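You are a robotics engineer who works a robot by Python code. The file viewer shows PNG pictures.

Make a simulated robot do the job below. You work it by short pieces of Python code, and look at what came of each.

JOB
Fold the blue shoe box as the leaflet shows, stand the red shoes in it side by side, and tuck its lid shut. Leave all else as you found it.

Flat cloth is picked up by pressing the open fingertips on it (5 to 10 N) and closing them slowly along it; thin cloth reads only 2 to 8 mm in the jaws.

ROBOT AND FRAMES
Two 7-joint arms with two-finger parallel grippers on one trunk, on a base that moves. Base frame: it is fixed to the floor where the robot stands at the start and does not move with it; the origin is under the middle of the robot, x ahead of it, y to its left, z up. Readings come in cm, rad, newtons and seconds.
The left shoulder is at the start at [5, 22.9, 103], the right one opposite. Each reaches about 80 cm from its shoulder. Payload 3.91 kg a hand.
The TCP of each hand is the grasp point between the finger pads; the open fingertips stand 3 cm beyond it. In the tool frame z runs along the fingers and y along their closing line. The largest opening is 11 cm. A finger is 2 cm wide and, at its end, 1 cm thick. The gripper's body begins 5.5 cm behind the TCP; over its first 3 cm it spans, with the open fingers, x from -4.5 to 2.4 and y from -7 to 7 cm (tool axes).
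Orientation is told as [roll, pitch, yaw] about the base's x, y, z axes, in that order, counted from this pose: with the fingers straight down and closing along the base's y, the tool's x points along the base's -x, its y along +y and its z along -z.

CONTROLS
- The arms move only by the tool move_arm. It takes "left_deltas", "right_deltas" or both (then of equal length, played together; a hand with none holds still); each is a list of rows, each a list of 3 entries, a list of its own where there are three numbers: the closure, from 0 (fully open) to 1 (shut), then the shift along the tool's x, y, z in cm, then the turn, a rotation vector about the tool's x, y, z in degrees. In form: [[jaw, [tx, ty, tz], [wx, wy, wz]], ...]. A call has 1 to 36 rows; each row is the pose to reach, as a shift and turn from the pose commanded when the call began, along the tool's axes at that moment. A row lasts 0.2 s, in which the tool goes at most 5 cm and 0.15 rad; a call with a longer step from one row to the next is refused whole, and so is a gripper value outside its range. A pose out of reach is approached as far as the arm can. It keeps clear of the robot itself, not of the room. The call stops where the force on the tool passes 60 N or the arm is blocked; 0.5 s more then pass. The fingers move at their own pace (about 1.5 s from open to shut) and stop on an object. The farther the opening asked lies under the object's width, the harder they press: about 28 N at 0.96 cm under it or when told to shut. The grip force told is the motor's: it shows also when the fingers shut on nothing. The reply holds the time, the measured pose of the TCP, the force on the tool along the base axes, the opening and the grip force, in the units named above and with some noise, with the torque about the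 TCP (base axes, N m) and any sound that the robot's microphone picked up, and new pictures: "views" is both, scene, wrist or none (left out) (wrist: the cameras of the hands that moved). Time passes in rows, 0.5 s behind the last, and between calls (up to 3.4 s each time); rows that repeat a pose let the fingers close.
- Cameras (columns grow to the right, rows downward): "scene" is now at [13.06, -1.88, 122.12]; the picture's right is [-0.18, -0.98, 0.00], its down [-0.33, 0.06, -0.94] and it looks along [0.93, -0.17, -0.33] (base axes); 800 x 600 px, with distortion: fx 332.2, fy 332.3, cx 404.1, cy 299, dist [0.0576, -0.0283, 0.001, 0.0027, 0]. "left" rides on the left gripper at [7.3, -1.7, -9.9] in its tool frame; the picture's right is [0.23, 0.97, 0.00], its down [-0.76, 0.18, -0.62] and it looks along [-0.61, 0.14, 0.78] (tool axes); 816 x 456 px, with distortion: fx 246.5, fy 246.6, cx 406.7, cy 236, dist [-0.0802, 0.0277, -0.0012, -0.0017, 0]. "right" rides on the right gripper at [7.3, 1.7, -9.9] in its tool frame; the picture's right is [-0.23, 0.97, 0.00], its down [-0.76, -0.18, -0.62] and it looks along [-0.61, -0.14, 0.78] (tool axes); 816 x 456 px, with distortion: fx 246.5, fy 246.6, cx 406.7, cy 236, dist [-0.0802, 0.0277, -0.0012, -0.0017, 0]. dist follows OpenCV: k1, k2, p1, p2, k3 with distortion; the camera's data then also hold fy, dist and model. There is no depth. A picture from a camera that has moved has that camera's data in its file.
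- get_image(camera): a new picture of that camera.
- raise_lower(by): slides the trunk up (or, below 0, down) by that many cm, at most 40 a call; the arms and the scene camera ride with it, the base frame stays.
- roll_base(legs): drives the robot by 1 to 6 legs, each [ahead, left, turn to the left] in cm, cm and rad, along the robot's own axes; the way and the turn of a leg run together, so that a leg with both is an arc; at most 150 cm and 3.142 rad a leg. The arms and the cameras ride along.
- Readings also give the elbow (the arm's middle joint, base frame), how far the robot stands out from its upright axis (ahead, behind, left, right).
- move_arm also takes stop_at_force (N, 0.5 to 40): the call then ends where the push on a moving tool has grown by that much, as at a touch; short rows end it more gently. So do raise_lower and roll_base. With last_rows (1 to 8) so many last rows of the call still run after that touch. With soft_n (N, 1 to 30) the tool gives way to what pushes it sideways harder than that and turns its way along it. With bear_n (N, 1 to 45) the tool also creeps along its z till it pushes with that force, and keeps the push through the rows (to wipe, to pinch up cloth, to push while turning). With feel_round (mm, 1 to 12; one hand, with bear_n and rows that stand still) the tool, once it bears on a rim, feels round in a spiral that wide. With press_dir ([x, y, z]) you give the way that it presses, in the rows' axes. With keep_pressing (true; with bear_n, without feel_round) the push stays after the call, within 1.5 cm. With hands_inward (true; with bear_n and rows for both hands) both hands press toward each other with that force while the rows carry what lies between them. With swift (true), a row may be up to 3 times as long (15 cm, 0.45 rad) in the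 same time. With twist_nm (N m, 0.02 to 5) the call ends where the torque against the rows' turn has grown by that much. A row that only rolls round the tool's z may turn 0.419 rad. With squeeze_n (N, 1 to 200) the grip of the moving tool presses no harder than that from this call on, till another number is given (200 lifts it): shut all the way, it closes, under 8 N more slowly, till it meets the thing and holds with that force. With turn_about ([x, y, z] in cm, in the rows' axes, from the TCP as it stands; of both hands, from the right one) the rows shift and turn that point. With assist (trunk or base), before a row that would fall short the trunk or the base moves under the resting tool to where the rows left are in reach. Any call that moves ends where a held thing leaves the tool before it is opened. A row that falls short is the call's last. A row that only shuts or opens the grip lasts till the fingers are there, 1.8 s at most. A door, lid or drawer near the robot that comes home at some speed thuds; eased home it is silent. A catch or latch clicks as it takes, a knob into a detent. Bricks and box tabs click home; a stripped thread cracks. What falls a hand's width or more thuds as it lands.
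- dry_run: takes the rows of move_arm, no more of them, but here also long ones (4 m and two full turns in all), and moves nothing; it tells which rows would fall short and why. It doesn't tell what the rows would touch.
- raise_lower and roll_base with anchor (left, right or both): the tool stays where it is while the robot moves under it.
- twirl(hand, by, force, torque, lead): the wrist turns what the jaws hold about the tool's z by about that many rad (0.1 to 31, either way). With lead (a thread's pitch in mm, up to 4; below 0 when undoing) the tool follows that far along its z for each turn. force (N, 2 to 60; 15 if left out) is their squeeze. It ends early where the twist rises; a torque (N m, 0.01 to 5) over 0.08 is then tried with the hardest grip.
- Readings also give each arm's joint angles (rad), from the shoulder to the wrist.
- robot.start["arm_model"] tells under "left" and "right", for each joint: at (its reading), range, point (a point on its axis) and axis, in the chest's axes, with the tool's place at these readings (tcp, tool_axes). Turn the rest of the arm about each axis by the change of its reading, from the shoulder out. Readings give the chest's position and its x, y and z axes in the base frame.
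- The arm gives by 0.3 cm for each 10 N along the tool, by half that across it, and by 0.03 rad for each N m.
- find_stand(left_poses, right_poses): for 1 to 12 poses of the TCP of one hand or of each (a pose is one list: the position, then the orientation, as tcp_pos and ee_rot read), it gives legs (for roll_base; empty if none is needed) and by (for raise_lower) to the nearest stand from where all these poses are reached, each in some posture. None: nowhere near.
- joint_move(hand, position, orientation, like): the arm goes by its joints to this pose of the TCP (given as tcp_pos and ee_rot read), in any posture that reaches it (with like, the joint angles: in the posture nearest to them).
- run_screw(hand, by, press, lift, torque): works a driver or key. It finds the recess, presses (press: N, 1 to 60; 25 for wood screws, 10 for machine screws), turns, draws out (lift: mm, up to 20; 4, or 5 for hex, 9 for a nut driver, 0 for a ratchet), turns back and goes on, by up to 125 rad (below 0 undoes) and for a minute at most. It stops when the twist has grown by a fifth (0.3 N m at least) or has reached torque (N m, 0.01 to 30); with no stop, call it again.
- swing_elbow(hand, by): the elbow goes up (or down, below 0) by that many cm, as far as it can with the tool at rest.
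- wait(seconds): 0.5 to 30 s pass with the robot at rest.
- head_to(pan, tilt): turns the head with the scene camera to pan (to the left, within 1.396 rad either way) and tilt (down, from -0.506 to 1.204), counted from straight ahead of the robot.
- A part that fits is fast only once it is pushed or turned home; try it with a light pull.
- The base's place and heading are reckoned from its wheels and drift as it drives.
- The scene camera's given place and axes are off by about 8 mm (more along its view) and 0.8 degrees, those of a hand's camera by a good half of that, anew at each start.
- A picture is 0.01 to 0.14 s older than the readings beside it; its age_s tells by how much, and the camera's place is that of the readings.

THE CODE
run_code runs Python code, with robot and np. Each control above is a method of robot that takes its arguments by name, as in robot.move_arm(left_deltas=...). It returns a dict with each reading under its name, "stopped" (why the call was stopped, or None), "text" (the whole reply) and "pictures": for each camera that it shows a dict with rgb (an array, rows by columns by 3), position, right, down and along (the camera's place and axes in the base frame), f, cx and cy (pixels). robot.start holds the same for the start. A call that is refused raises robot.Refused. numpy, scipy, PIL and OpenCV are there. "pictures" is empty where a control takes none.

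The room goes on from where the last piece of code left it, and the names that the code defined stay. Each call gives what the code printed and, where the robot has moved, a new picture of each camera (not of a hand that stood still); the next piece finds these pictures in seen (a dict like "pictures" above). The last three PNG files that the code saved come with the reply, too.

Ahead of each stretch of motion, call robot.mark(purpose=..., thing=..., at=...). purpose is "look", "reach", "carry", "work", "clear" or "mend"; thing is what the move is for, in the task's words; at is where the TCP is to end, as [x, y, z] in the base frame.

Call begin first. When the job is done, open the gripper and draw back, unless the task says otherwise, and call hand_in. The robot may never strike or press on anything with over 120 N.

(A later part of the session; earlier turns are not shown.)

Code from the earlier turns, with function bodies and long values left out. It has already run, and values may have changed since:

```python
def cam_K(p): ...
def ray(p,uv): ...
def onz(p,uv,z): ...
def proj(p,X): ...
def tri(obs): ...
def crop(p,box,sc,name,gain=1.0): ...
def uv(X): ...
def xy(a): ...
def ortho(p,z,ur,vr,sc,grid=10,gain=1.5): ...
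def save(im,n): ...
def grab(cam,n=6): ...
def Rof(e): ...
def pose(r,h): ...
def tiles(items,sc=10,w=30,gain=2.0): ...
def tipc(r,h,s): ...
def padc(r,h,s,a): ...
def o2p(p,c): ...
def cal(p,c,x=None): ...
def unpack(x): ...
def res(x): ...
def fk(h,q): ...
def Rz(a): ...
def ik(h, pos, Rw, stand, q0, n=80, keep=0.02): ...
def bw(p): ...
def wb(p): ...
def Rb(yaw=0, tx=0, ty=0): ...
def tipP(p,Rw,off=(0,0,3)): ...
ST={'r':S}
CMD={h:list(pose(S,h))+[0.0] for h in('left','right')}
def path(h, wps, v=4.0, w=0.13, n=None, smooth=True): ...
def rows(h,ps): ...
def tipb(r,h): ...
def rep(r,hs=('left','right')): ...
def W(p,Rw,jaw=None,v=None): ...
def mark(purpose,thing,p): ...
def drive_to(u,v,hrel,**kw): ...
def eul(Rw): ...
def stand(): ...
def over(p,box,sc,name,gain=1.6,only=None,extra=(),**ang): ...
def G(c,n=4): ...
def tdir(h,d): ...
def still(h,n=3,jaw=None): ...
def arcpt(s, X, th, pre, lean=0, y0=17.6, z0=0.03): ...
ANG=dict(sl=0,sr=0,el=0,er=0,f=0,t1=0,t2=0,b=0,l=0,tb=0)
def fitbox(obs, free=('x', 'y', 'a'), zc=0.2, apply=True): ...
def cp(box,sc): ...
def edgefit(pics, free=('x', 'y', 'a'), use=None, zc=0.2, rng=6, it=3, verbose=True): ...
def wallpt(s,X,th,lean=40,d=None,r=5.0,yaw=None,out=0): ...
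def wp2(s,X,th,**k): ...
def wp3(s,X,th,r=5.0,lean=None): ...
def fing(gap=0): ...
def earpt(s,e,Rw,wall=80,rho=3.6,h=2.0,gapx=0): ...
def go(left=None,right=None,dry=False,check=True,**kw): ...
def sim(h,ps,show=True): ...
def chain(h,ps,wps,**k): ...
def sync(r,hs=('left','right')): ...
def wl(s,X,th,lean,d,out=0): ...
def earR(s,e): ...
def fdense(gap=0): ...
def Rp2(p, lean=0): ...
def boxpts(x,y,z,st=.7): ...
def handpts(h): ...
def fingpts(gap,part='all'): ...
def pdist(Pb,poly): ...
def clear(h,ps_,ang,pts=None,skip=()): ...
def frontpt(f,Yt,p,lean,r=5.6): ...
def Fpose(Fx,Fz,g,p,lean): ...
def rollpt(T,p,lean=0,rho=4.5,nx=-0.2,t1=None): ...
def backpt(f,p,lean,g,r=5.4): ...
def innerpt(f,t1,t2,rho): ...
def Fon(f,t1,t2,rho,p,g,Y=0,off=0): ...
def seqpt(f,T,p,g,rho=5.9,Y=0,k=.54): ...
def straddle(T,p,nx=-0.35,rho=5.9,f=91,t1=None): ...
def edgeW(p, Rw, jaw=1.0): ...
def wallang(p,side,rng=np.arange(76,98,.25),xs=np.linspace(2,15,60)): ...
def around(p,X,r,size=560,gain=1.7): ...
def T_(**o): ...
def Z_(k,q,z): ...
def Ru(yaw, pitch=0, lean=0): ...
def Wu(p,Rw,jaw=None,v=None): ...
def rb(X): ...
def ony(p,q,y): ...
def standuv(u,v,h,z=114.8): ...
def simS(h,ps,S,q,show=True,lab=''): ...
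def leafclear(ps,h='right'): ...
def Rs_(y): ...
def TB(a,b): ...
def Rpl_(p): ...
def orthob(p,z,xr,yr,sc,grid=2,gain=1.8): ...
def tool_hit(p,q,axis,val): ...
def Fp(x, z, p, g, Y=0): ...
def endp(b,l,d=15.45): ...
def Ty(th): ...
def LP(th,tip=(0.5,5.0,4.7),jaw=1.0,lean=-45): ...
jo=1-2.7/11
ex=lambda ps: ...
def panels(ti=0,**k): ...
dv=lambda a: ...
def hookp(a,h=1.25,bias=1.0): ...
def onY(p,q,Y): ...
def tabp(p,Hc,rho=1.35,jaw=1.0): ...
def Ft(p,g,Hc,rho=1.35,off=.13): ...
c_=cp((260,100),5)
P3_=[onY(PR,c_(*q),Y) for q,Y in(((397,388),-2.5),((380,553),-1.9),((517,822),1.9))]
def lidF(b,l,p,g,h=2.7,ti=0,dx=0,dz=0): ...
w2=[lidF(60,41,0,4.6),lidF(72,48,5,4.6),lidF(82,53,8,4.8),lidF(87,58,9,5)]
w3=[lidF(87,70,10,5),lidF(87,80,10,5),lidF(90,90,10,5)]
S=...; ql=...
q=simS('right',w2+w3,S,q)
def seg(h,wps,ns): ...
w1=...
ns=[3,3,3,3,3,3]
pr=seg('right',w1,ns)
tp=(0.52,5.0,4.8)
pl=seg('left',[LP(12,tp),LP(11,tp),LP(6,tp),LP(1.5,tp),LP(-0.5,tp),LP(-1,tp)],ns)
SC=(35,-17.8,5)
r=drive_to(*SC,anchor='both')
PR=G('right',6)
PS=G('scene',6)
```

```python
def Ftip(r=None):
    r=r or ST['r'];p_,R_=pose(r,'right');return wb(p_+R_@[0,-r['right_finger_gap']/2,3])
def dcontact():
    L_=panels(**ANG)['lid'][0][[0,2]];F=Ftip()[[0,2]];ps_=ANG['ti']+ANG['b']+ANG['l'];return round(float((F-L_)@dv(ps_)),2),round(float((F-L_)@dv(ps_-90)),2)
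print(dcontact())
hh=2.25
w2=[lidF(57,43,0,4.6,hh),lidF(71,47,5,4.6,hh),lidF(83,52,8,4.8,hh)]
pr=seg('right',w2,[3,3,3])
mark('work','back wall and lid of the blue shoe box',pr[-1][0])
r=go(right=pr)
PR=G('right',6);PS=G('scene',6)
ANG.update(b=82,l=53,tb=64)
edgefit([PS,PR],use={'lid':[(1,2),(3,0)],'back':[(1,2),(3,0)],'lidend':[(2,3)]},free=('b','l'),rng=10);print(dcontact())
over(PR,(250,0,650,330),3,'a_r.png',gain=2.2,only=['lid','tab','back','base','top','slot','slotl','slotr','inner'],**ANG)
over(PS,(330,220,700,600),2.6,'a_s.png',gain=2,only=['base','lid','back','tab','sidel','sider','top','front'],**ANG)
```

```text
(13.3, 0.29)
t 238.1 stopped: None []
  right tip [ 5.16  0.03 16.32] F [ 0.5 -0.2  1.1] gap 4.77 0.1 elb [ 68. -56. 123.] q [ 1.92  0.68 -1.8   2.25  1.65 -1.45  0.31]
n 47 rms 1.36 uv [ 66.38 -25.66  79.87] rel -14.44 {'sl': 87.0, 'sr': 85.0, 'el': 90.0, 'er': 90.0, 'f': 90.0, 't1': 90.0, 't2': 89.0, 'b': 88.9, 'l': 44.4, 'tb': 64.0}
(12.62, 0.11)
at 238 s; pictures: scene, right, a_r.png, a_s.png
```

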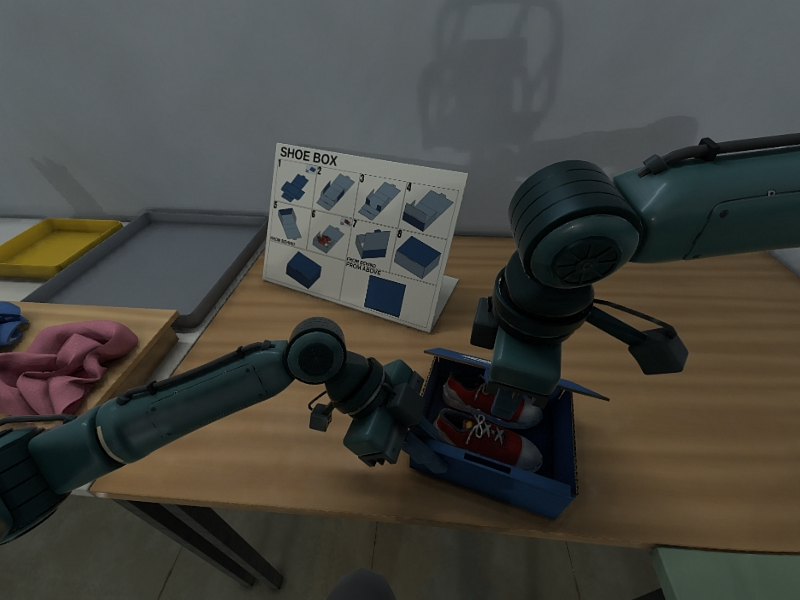

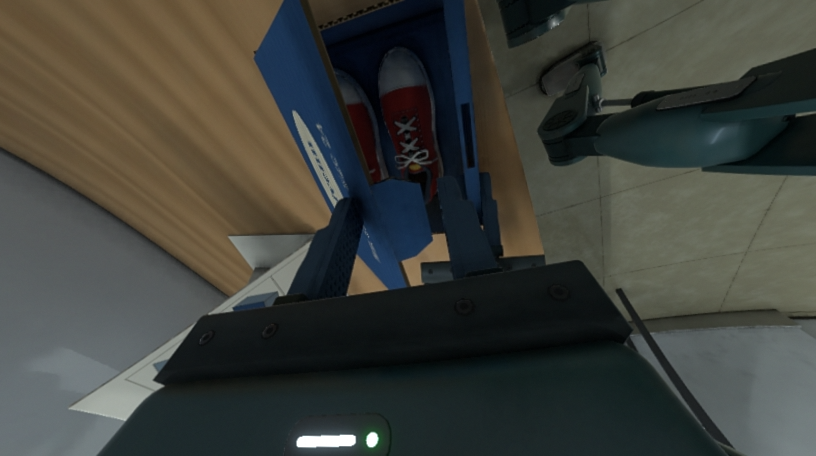

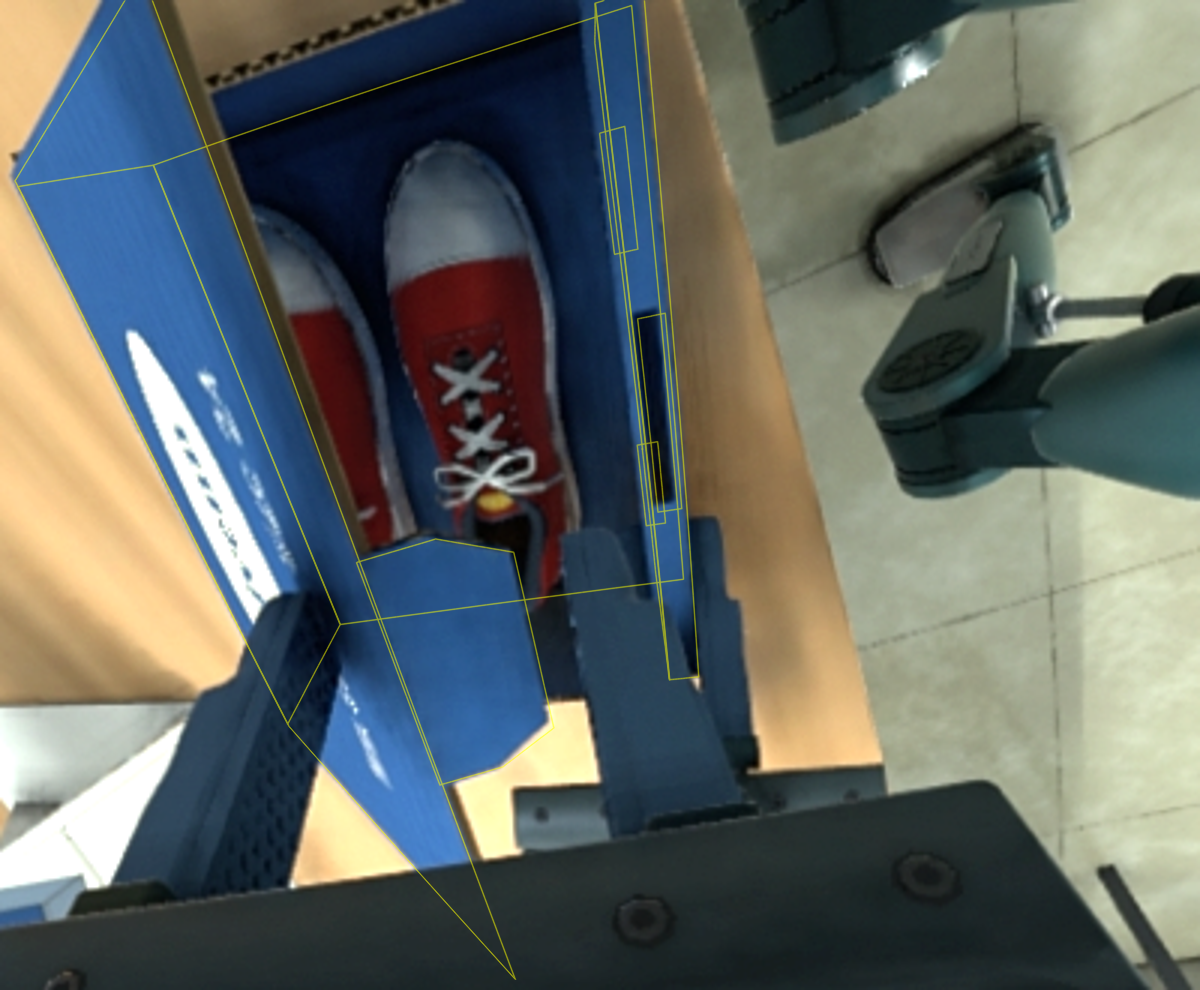

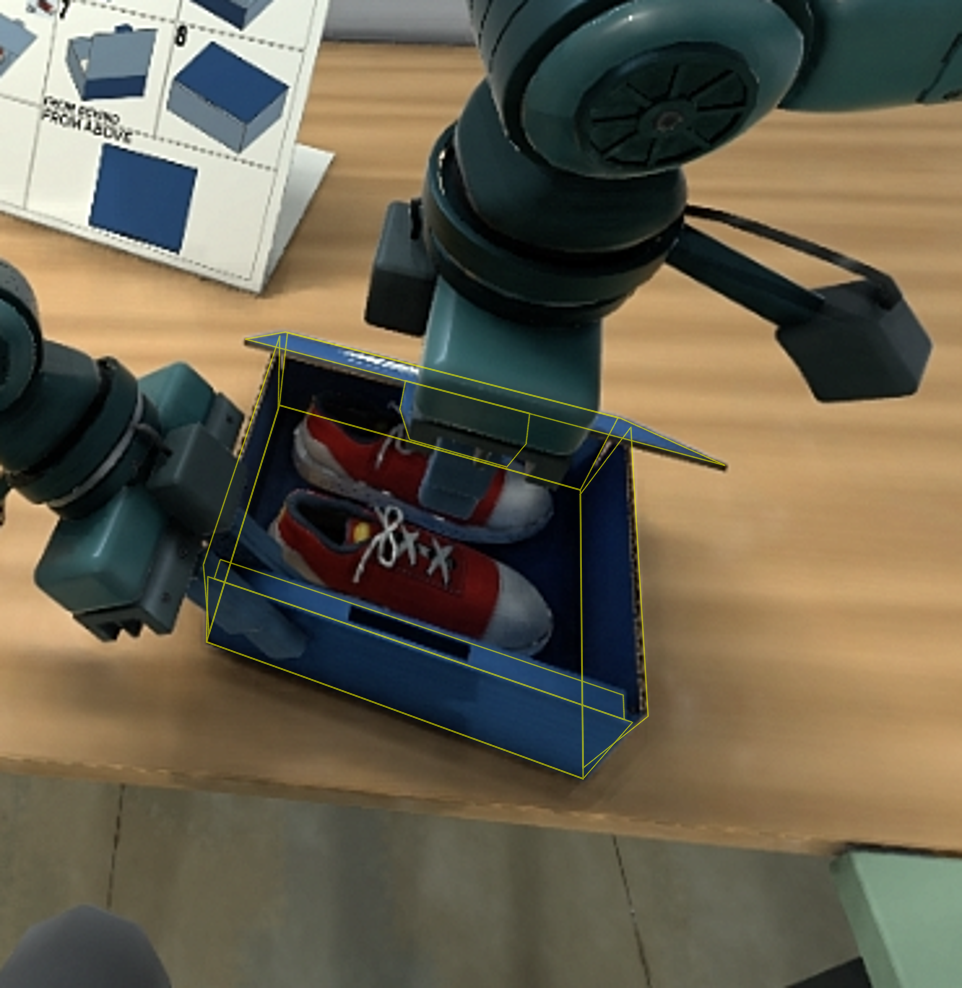

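```python
hh=2.8
pr=seg('right',[lidF(89,52,9,4.8,hh)],[2])+[]
pl=[tuple(CMD['left'])]*2+[(CMD['left'][0],CMD['left'][1],jo)]*2
print(clear('left',CMD['left'],dict(b=89,l=52),skip=('base','front','top','inner','sidel','earl')))
mark('work','lid of the blue shoe box',pr[-1][0])
r=go(left=pl,right=pr)
PR=G('right',6);PS=G('scene',6);PL=G('left',6)
ANG.update(b=89,l=52)
edgefit([PS,PR],use={'lid':[(1,2),(3,0)],'back':[(1,2),(3,0)],'lidend':[(2,3)]},free=('b','l'),rng=8);print(dcontact())
crop(PR,(340,0,560,280),4,'a_r.png',2.6)
over(PL,(330,60,730,300),3,'a_l.png',gain=2.2,only=['base','lid','back','sidel','top','front'],**ANG)
```

```text
('lid', 0.8)
t 239.2 stopped: None ['left_mean force: [-0.16, -0.01, -0.17]', 'right_mean force: [0.93, 0.28, 0.62]']
  left tip [0.62 4.9  4.69] F [ 1.2 -0.  -0.8] gap 2.68 0.2 elb [58. 20. 96.] q [ 0.82  0.48 -1.17  1.89  1.47 -1.16 -0.75]
  right tip [ 3.98 -0.01 15.04] F [ 1.1 -0.7  0.4] gap 4.8 0.6 elb [ 68. -55. 122.] q [ 1.9   0.66 -1.82  2.29  1.59 -1.43  0.38]
n 63 rms 0.81 uv [ 66.38 -25.66  79.87] rel -14.44 {'sl': 87.0, 'sr': 85.0, 'el': 90.0, 'er': 90.0, 'f': 90.0, 't1': 90.0, 't2': 89.0, 'b': 88.9, 'l': 53.0, 'tb': 64.0}
(12.61, 0.3)
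at 239 s; pictures: scene, right, left, a_r.png, a_l.png
```

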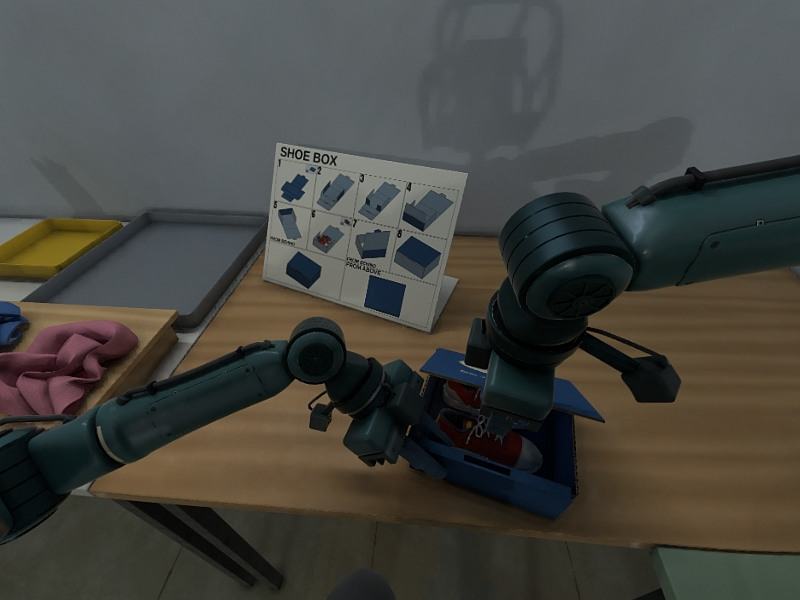

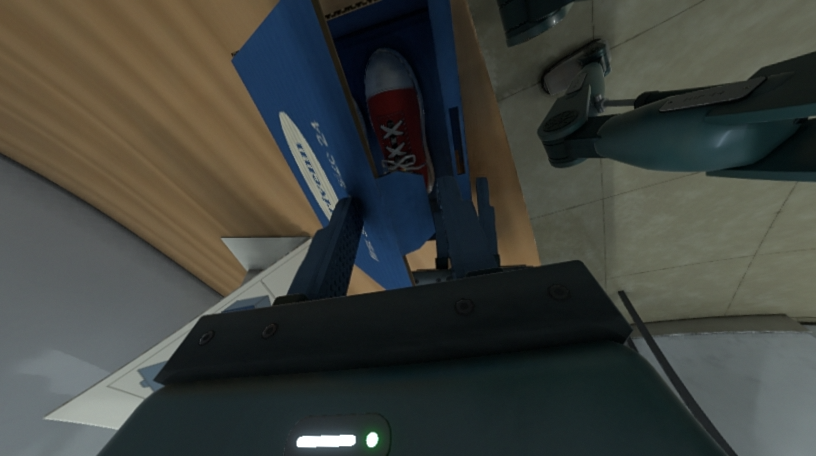

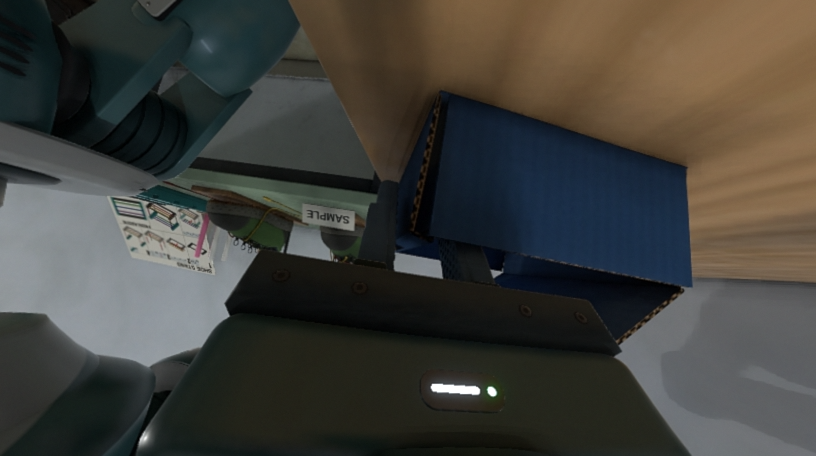

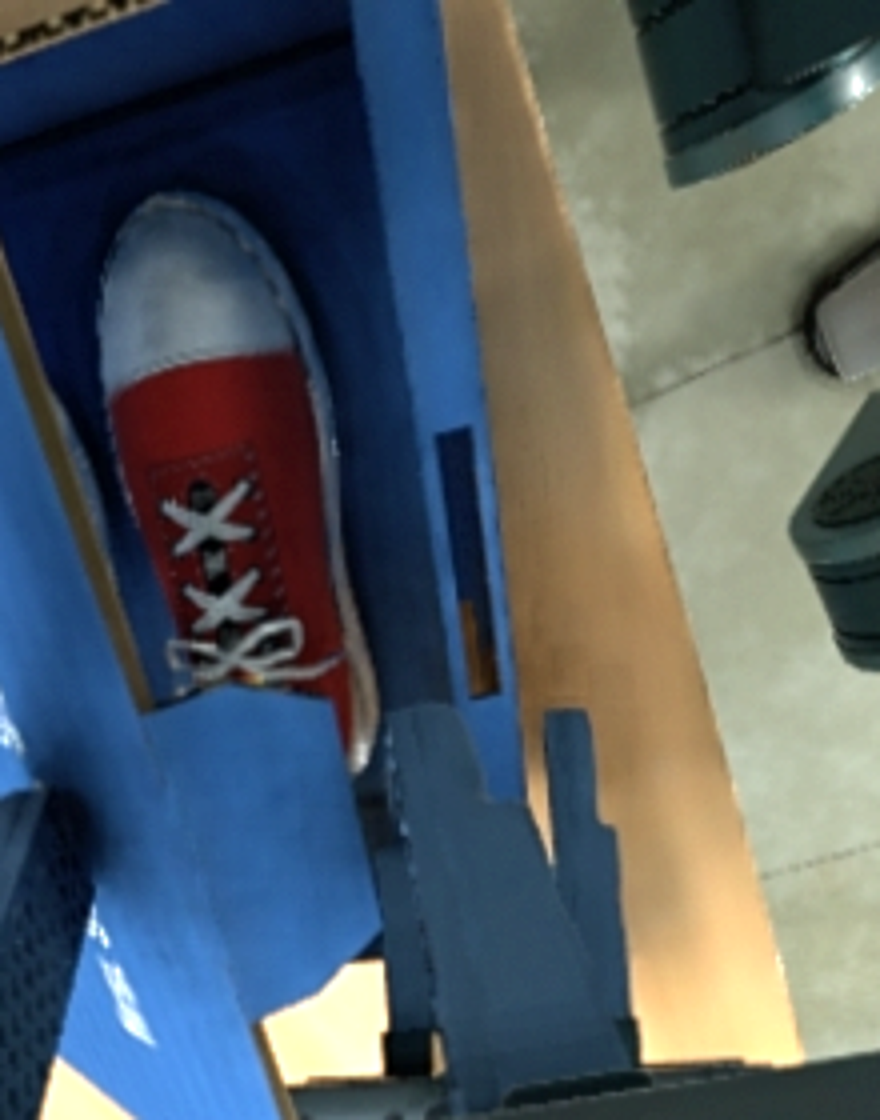

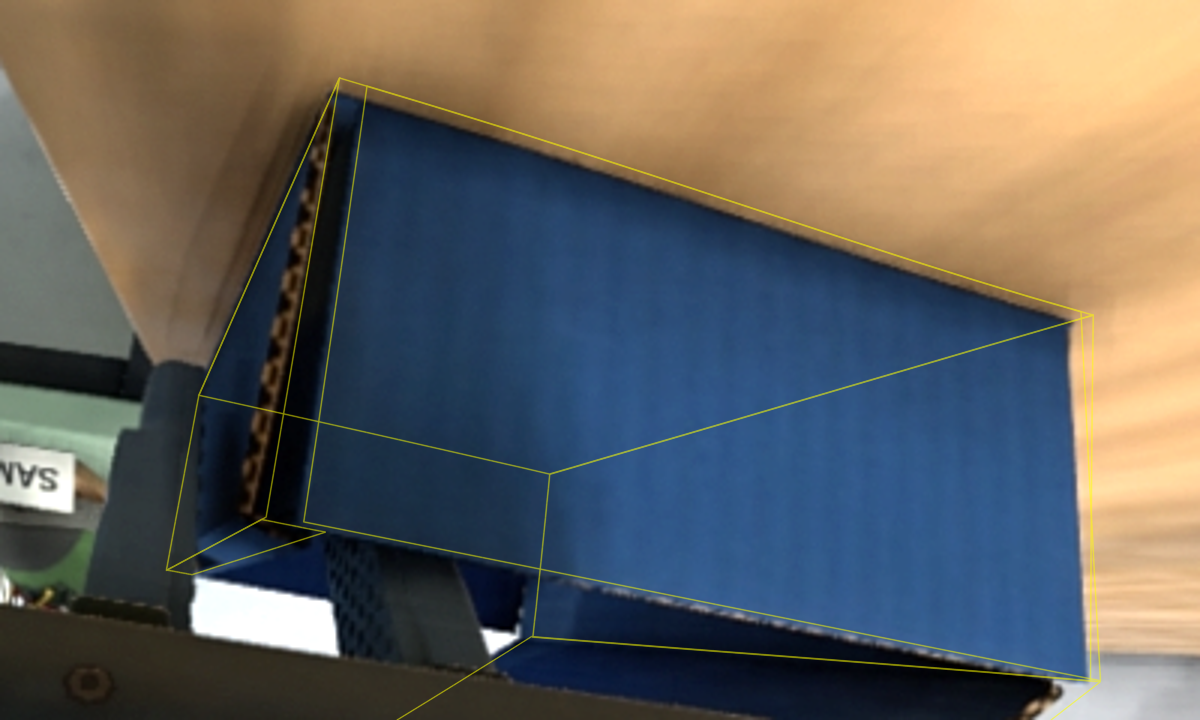

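```python
pl=path('left',[LP(-1,(0.45,10.5,10.4),jo),LP(0,(0,15,13),jo)],n=5)
pr=still('right',2)+seg('right',[lidF(88.5,64,9,5.0,hh),lidF(88,77.5,9,5.4,hh)],[3,4])
for a,b,l in zip(pl+pl[-1:]*4,pr,(52,52,56,60,64,67,71,74,77)): print(clear('left',a,dict(b=89,l=l),skip=('base','front','top','inner','earl')),clear('left',a,dict(b=89,l=l),pts=fingpts(2.7),skip=('base','front','top','inner','earl','sidel')))
mark('work','lid of the blue shoe box',pr[-1][0])
r=go(left=pl,right=pr)
PR=G('right',6);PS=G('scene',6);PL=G('left',6)
ANG.update(b=88,l=77.5,f=88)
edgefit([PS,PR],use={'lid':[(1,2),(3,0)],'back':[(1,2),(3,0)],'lidend':[(2,3)],'front':[(0,1)]},free=('x','y','a','b','l'),rng=8);print(dcontact())
over(PR,(320,40,540,300),4,'a_r.png',gain=2.4,only=['lid','tab','top','slot'],**ANG)
over(PL,(370,130,520,260),7,'a_l.png',gain=2.6,only=['lid','tab','top','slot','front'],**ANG)
```

```text
('lid', 1.0) ('lid', 3.6)
('lid', 2.0) ('lid', 3.7)
('lid', 4.8) ('lid', 3.2)
('lid', 8.0) ('lid', 3.3)
('lid', 11.2) ('lid', 4.6)
('lid', 11.7) ('lid', 4.6)
('lid', 12.4) ('lid', 4.7)
('lid', 13.0) ('lid', 4.9)
('lid', 13.5) ('lid', 5.3)
t 241.7 stopped: None []
  left tip [ 0.04 15.06 12.91] F [ 0.6 -0.   0.2] gap 2.68 0.1 elb [ 56.  27. 101.] q [ 0.91  0.73 -0.97  1.98  1.75 -1.33 -0.85]
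  right tip [ 1.35  0.16 10.15] F [ 0.9 -0.3  2.1] gap 5.44 0.1 elb [ 70. -54. 120.] q [ 1.8   0.6  -1.91  2.35  1.43 -1.37  0.54]
n 81 rms 0.92 uv [ 66.29 -25.81  79.87] rel -14.7 {'sl': 87.0, 'sr': 85.0, 'el': 90.0, 'er': 90.0, 'f': 88.0, 't1': 90.0, 't2': 89.0, 'b': 91.5, 'l': 74.3, 'tb': 64.0}
(12.11, 0.19)
at 242 s; pictures: scene, right, left, a_r.png, a_l.png
```

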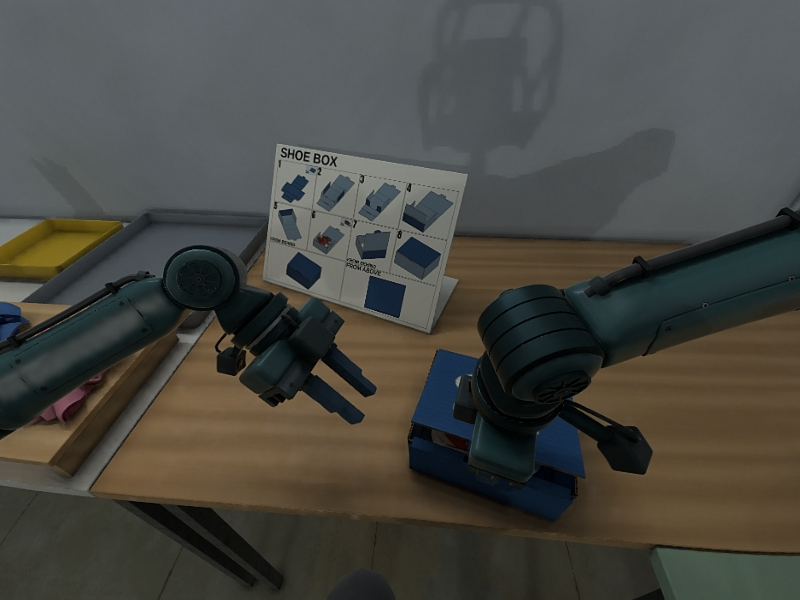

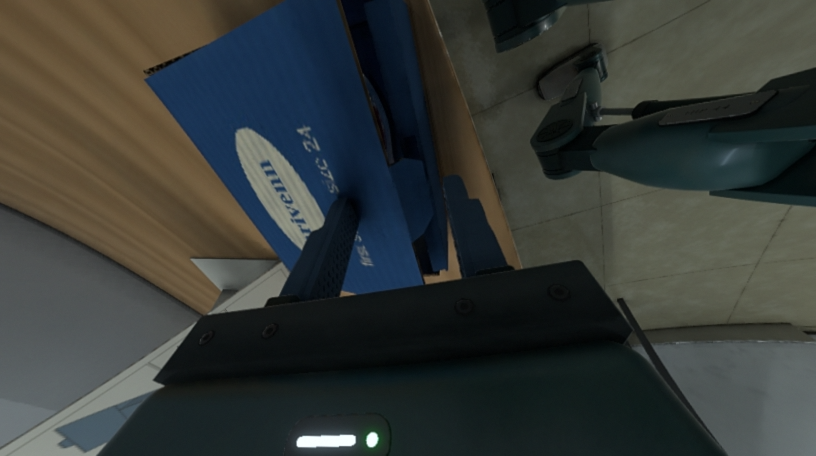

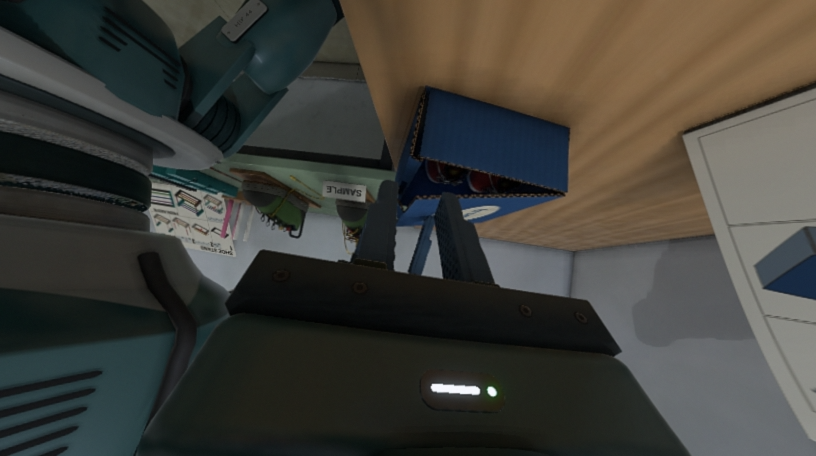

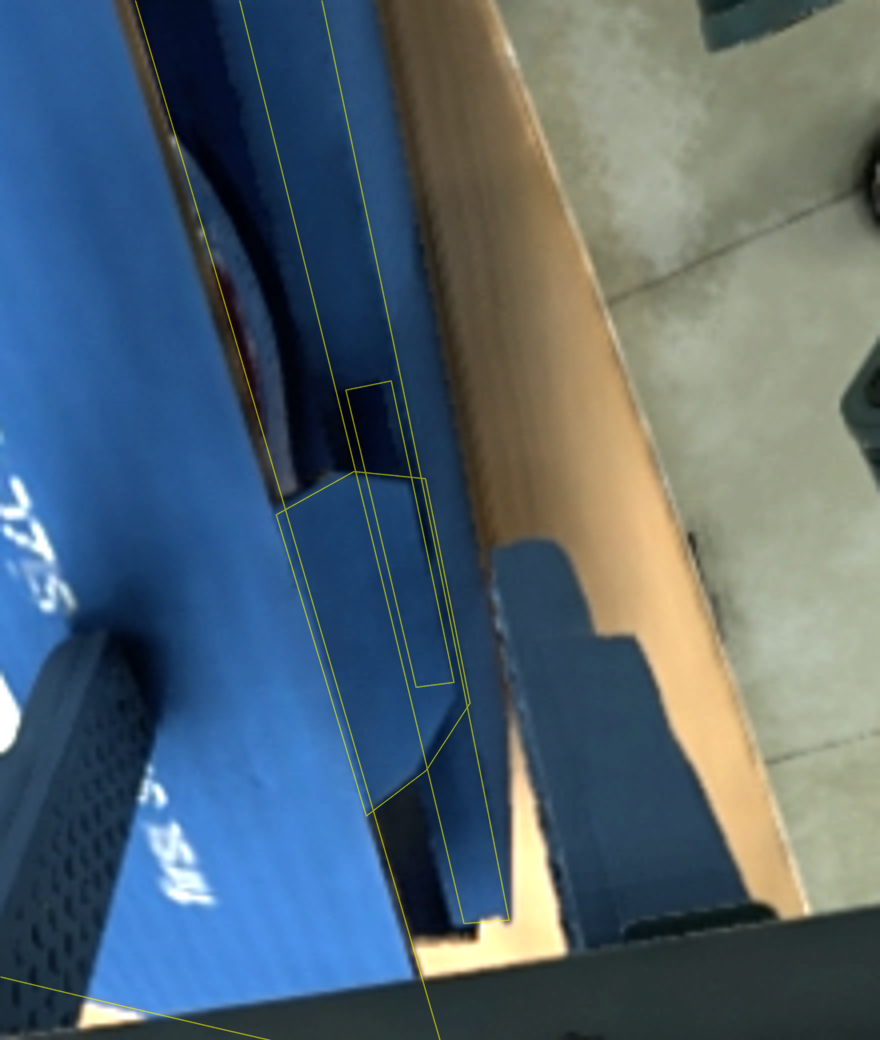

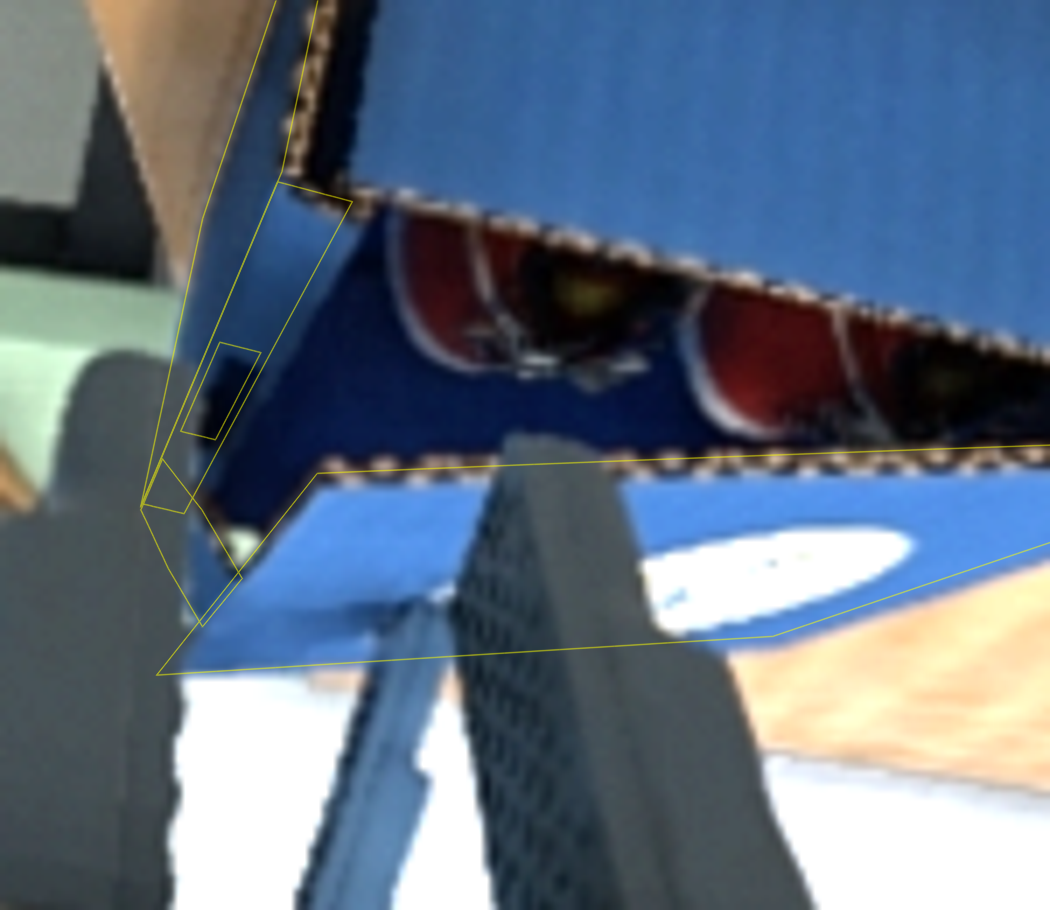

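```python
c_=cp((320,40),4)
print('tab tip',onY(PR,c_(410,485),-1.9),onY(PR,c_(460,692),1.9),'hinge',onY(PR,c_(283,505),-2.5))
def onZ(p,q,z): return wb(onz(p,q,79.87+z)[0]).round(2)
print('slot corners',onZ(PR,c_(340,385),7.55),onZ(PR,c_(385,377),7.55),'F',Ftip().round(2))
sync(ST['r'],['right'])
F0=wb(CMD['right'][0]+CMD['right'][1]@[0,-5.5*(1-CMD['right'][2]),3]);print(F0)
pr=seg('right',[Fp(4.0,10.35,19,5.3),Fp(3.95,9.85,19,3.85)],[2,4])
print([wb(p[0]+p[1]@[0,5.5*(1-p[2]),3]).round(2).tolist() for p in pr])
sim('right',pr[-1:])
mark('work','lid tab of the blue shoe box',pr[-1][0])
r=go(right=pr)
PR=G('right',6);PS=G('scene',6);PL=G('left',6)
ANG.update(b=90,l=79,tb=88)
edgefit([PS,PR],use={'lid':[(1,2),(3,0)],'back':[(1,2),(3,0)],'lidend':[(2,3)]},free=('b','l'),rng=8);print(dcontact(),Ftip())
crop(PR,(350,100,490,280),6,'a_r0.png',3)
over(PR,(350,100,490,280),6,'a_r.png',gain=3,only=['lid','tab','top','slot'],**ANG)
over(PL,(370,130,520,260),7,'a_l.png',gain=3,only=['lid','tab','top','slot','front'],**ANG)
```

```text
tab tip [-0.45 -1.9   9.45] [-0.47  1.9   8.97] hinge [ 0.9  -2.5  10.91]
slot corners [ 0.63 -2.85  7.55] [-0.06 -2.84  7.55] F [ 4.08  0.34 10.57]
[ 4.057  0.343 10.566]
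[[-1.15, 0.17, 9.16], [-1.01, 0.0, 8.62], [-0.68, 0.0, 8.62], [-0.35, -0.0, 8.61], [-0.02, 0.0, 8.6], [0.31, -0.0, 8.6]]
[ 2.1 -0.   9.2] [ 1.81  0.52 -1.98  2.42  1.22 -1.43  0.72] 0.0 [ 70. -51. 120.]
t 243.2 stopped: None []
  right tip [ 2.18 -0.11  9.27] F [-0.7  0.5  1.8] gap 3.85 0.0 elb [ 70. -51. 120.] q [ 1.8   0.52 -1.98  2.43  1.21 -1.44  0.72]
n 39 rms 1.07 uv [ 66.29 -25.81  79.87] rel -14.7 {'sl': 87.0, 'sr': 85.0, 'el': 90.0, 'er': 90.0, 'f': 88.0, 't1': 90.0, 't2': 89.0, 'b': 88.5, 'l': 81.4, 'tb': 88.0}
(12.4, 0.34) [ 3.994 -0.114  9.905]
at 243 s; pictures: scene, right, a_r0.png, a_r.png, a_l.png
```

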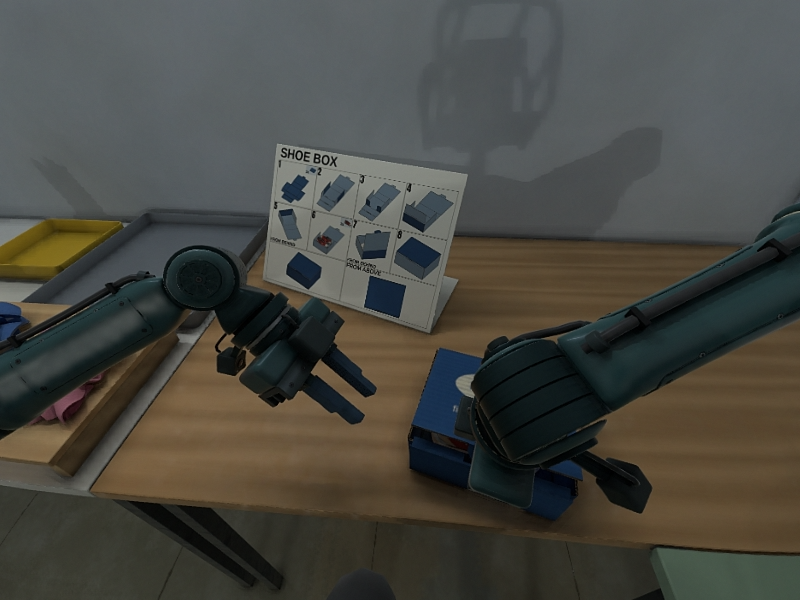

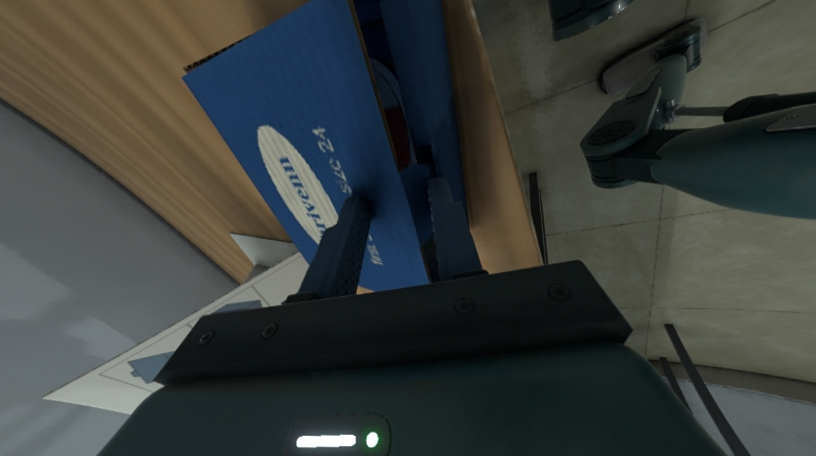

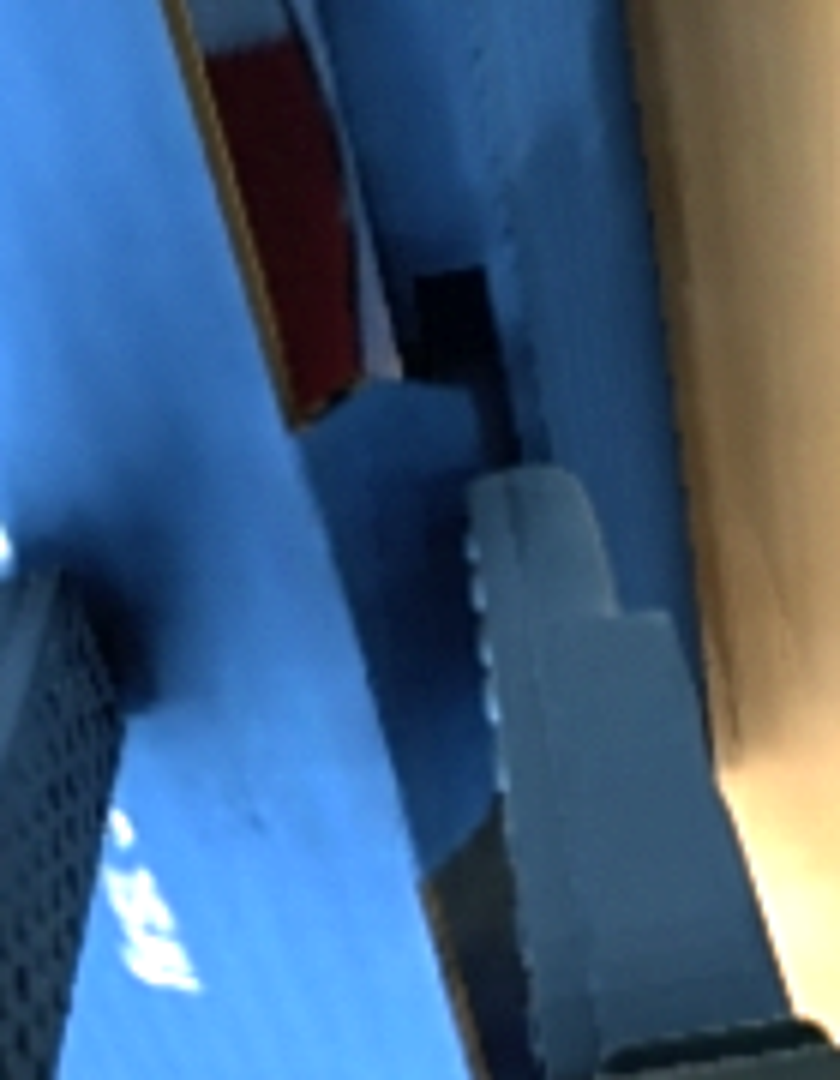

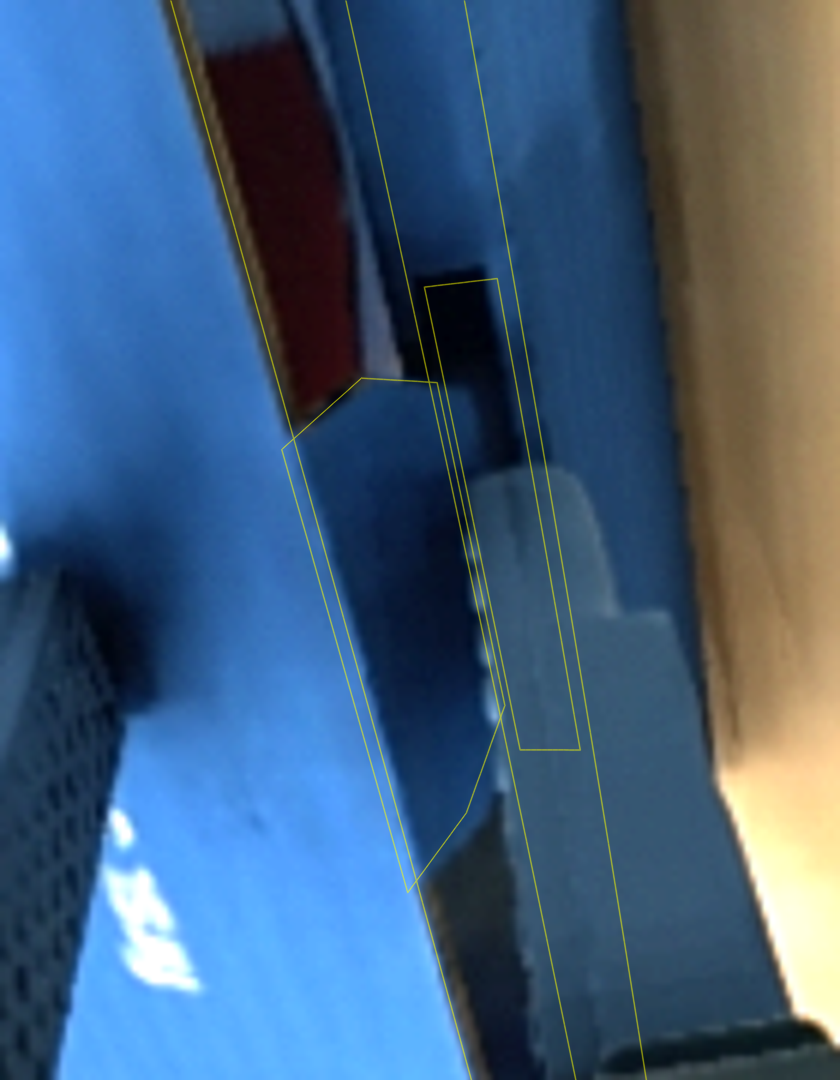

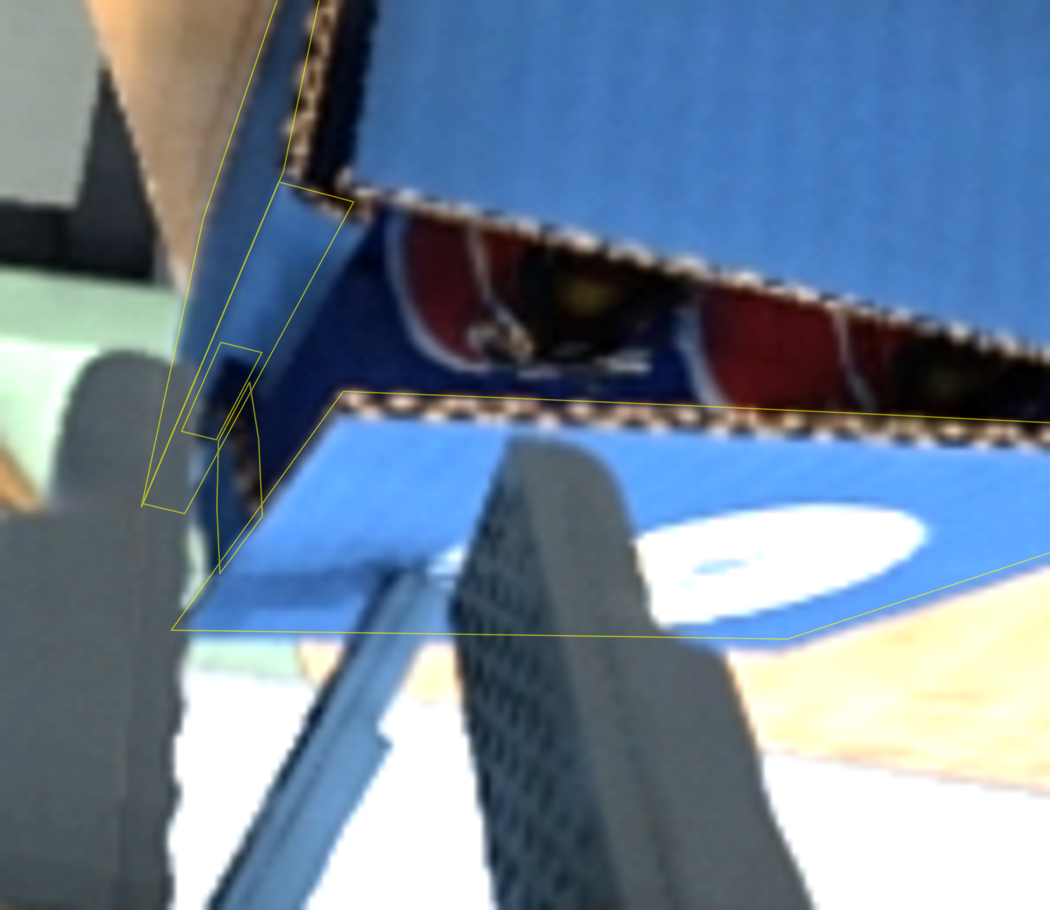

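```python
pr=seg('right',[Fp(3.98,9.4,17,3.85),Fp(4.03,8.9,13,3.85)],[2,2])
print([wb(p[0]+p[1]@[0,5.5*(1-p[2]),3]).round(2).tolist() for p in pr])
mark('work','lid tab of the blue shoe box',pr[-1][0])
r=go(right=pr,stop_at_force=6)
PR=G('right',6);PS=G('scene',6);PL=G('left',6)
ANG.update(b=89,l=85,tb=82)
edgefit([PS,PR],use={'lid':[(1,2),(3,0)],'back':[(1,2),(3,0)],'lidend':[(2,3)]},free=('b','l'),rng=8);print(dcontact(),Ftip())
crop(PR,(350,100,490,280),6,'a_r0.png',3)
crop(PL,(370,130,520,260),7,'a_l.png',3)
```

```text
[[0.3, 0.0, 8.43], [0.3, 0.0, 8.27], [0.29, 0.0, 8.15], [0.28, 0.0, 8.03]]
t 245.0 stopped: stopped in row 4 (right hand): the force on the tool changed by as much as was asked; the commanded pose now lies on the row's line, as far along as the tool got []
  right tip [ 2.2  -0.02  8.76] F [-0.  1.  2.] gap 3.86 0.3 elb [ 70. -53. 120.] q [ 1.79  0.57 -1.97  2.38  1.28 -1.38  0.62]
n 39 rms 1.16 uv [ 66.29 -25.81  79.87] rel -14.7 {'sl': 87.0, 'sr': 85.0, 'el': 90.0, 'er': 90.0, 'f': 88.0, 't1': 90.0, 't2': 89.0, 'b': 88.3, 'l': 83.9, 'tb': 82.0}
(12.23, 0.15) [ 4.073 -0.021  9.225]
at 245 s; pictures: scene, right, a_r0.png, a_l.png
```

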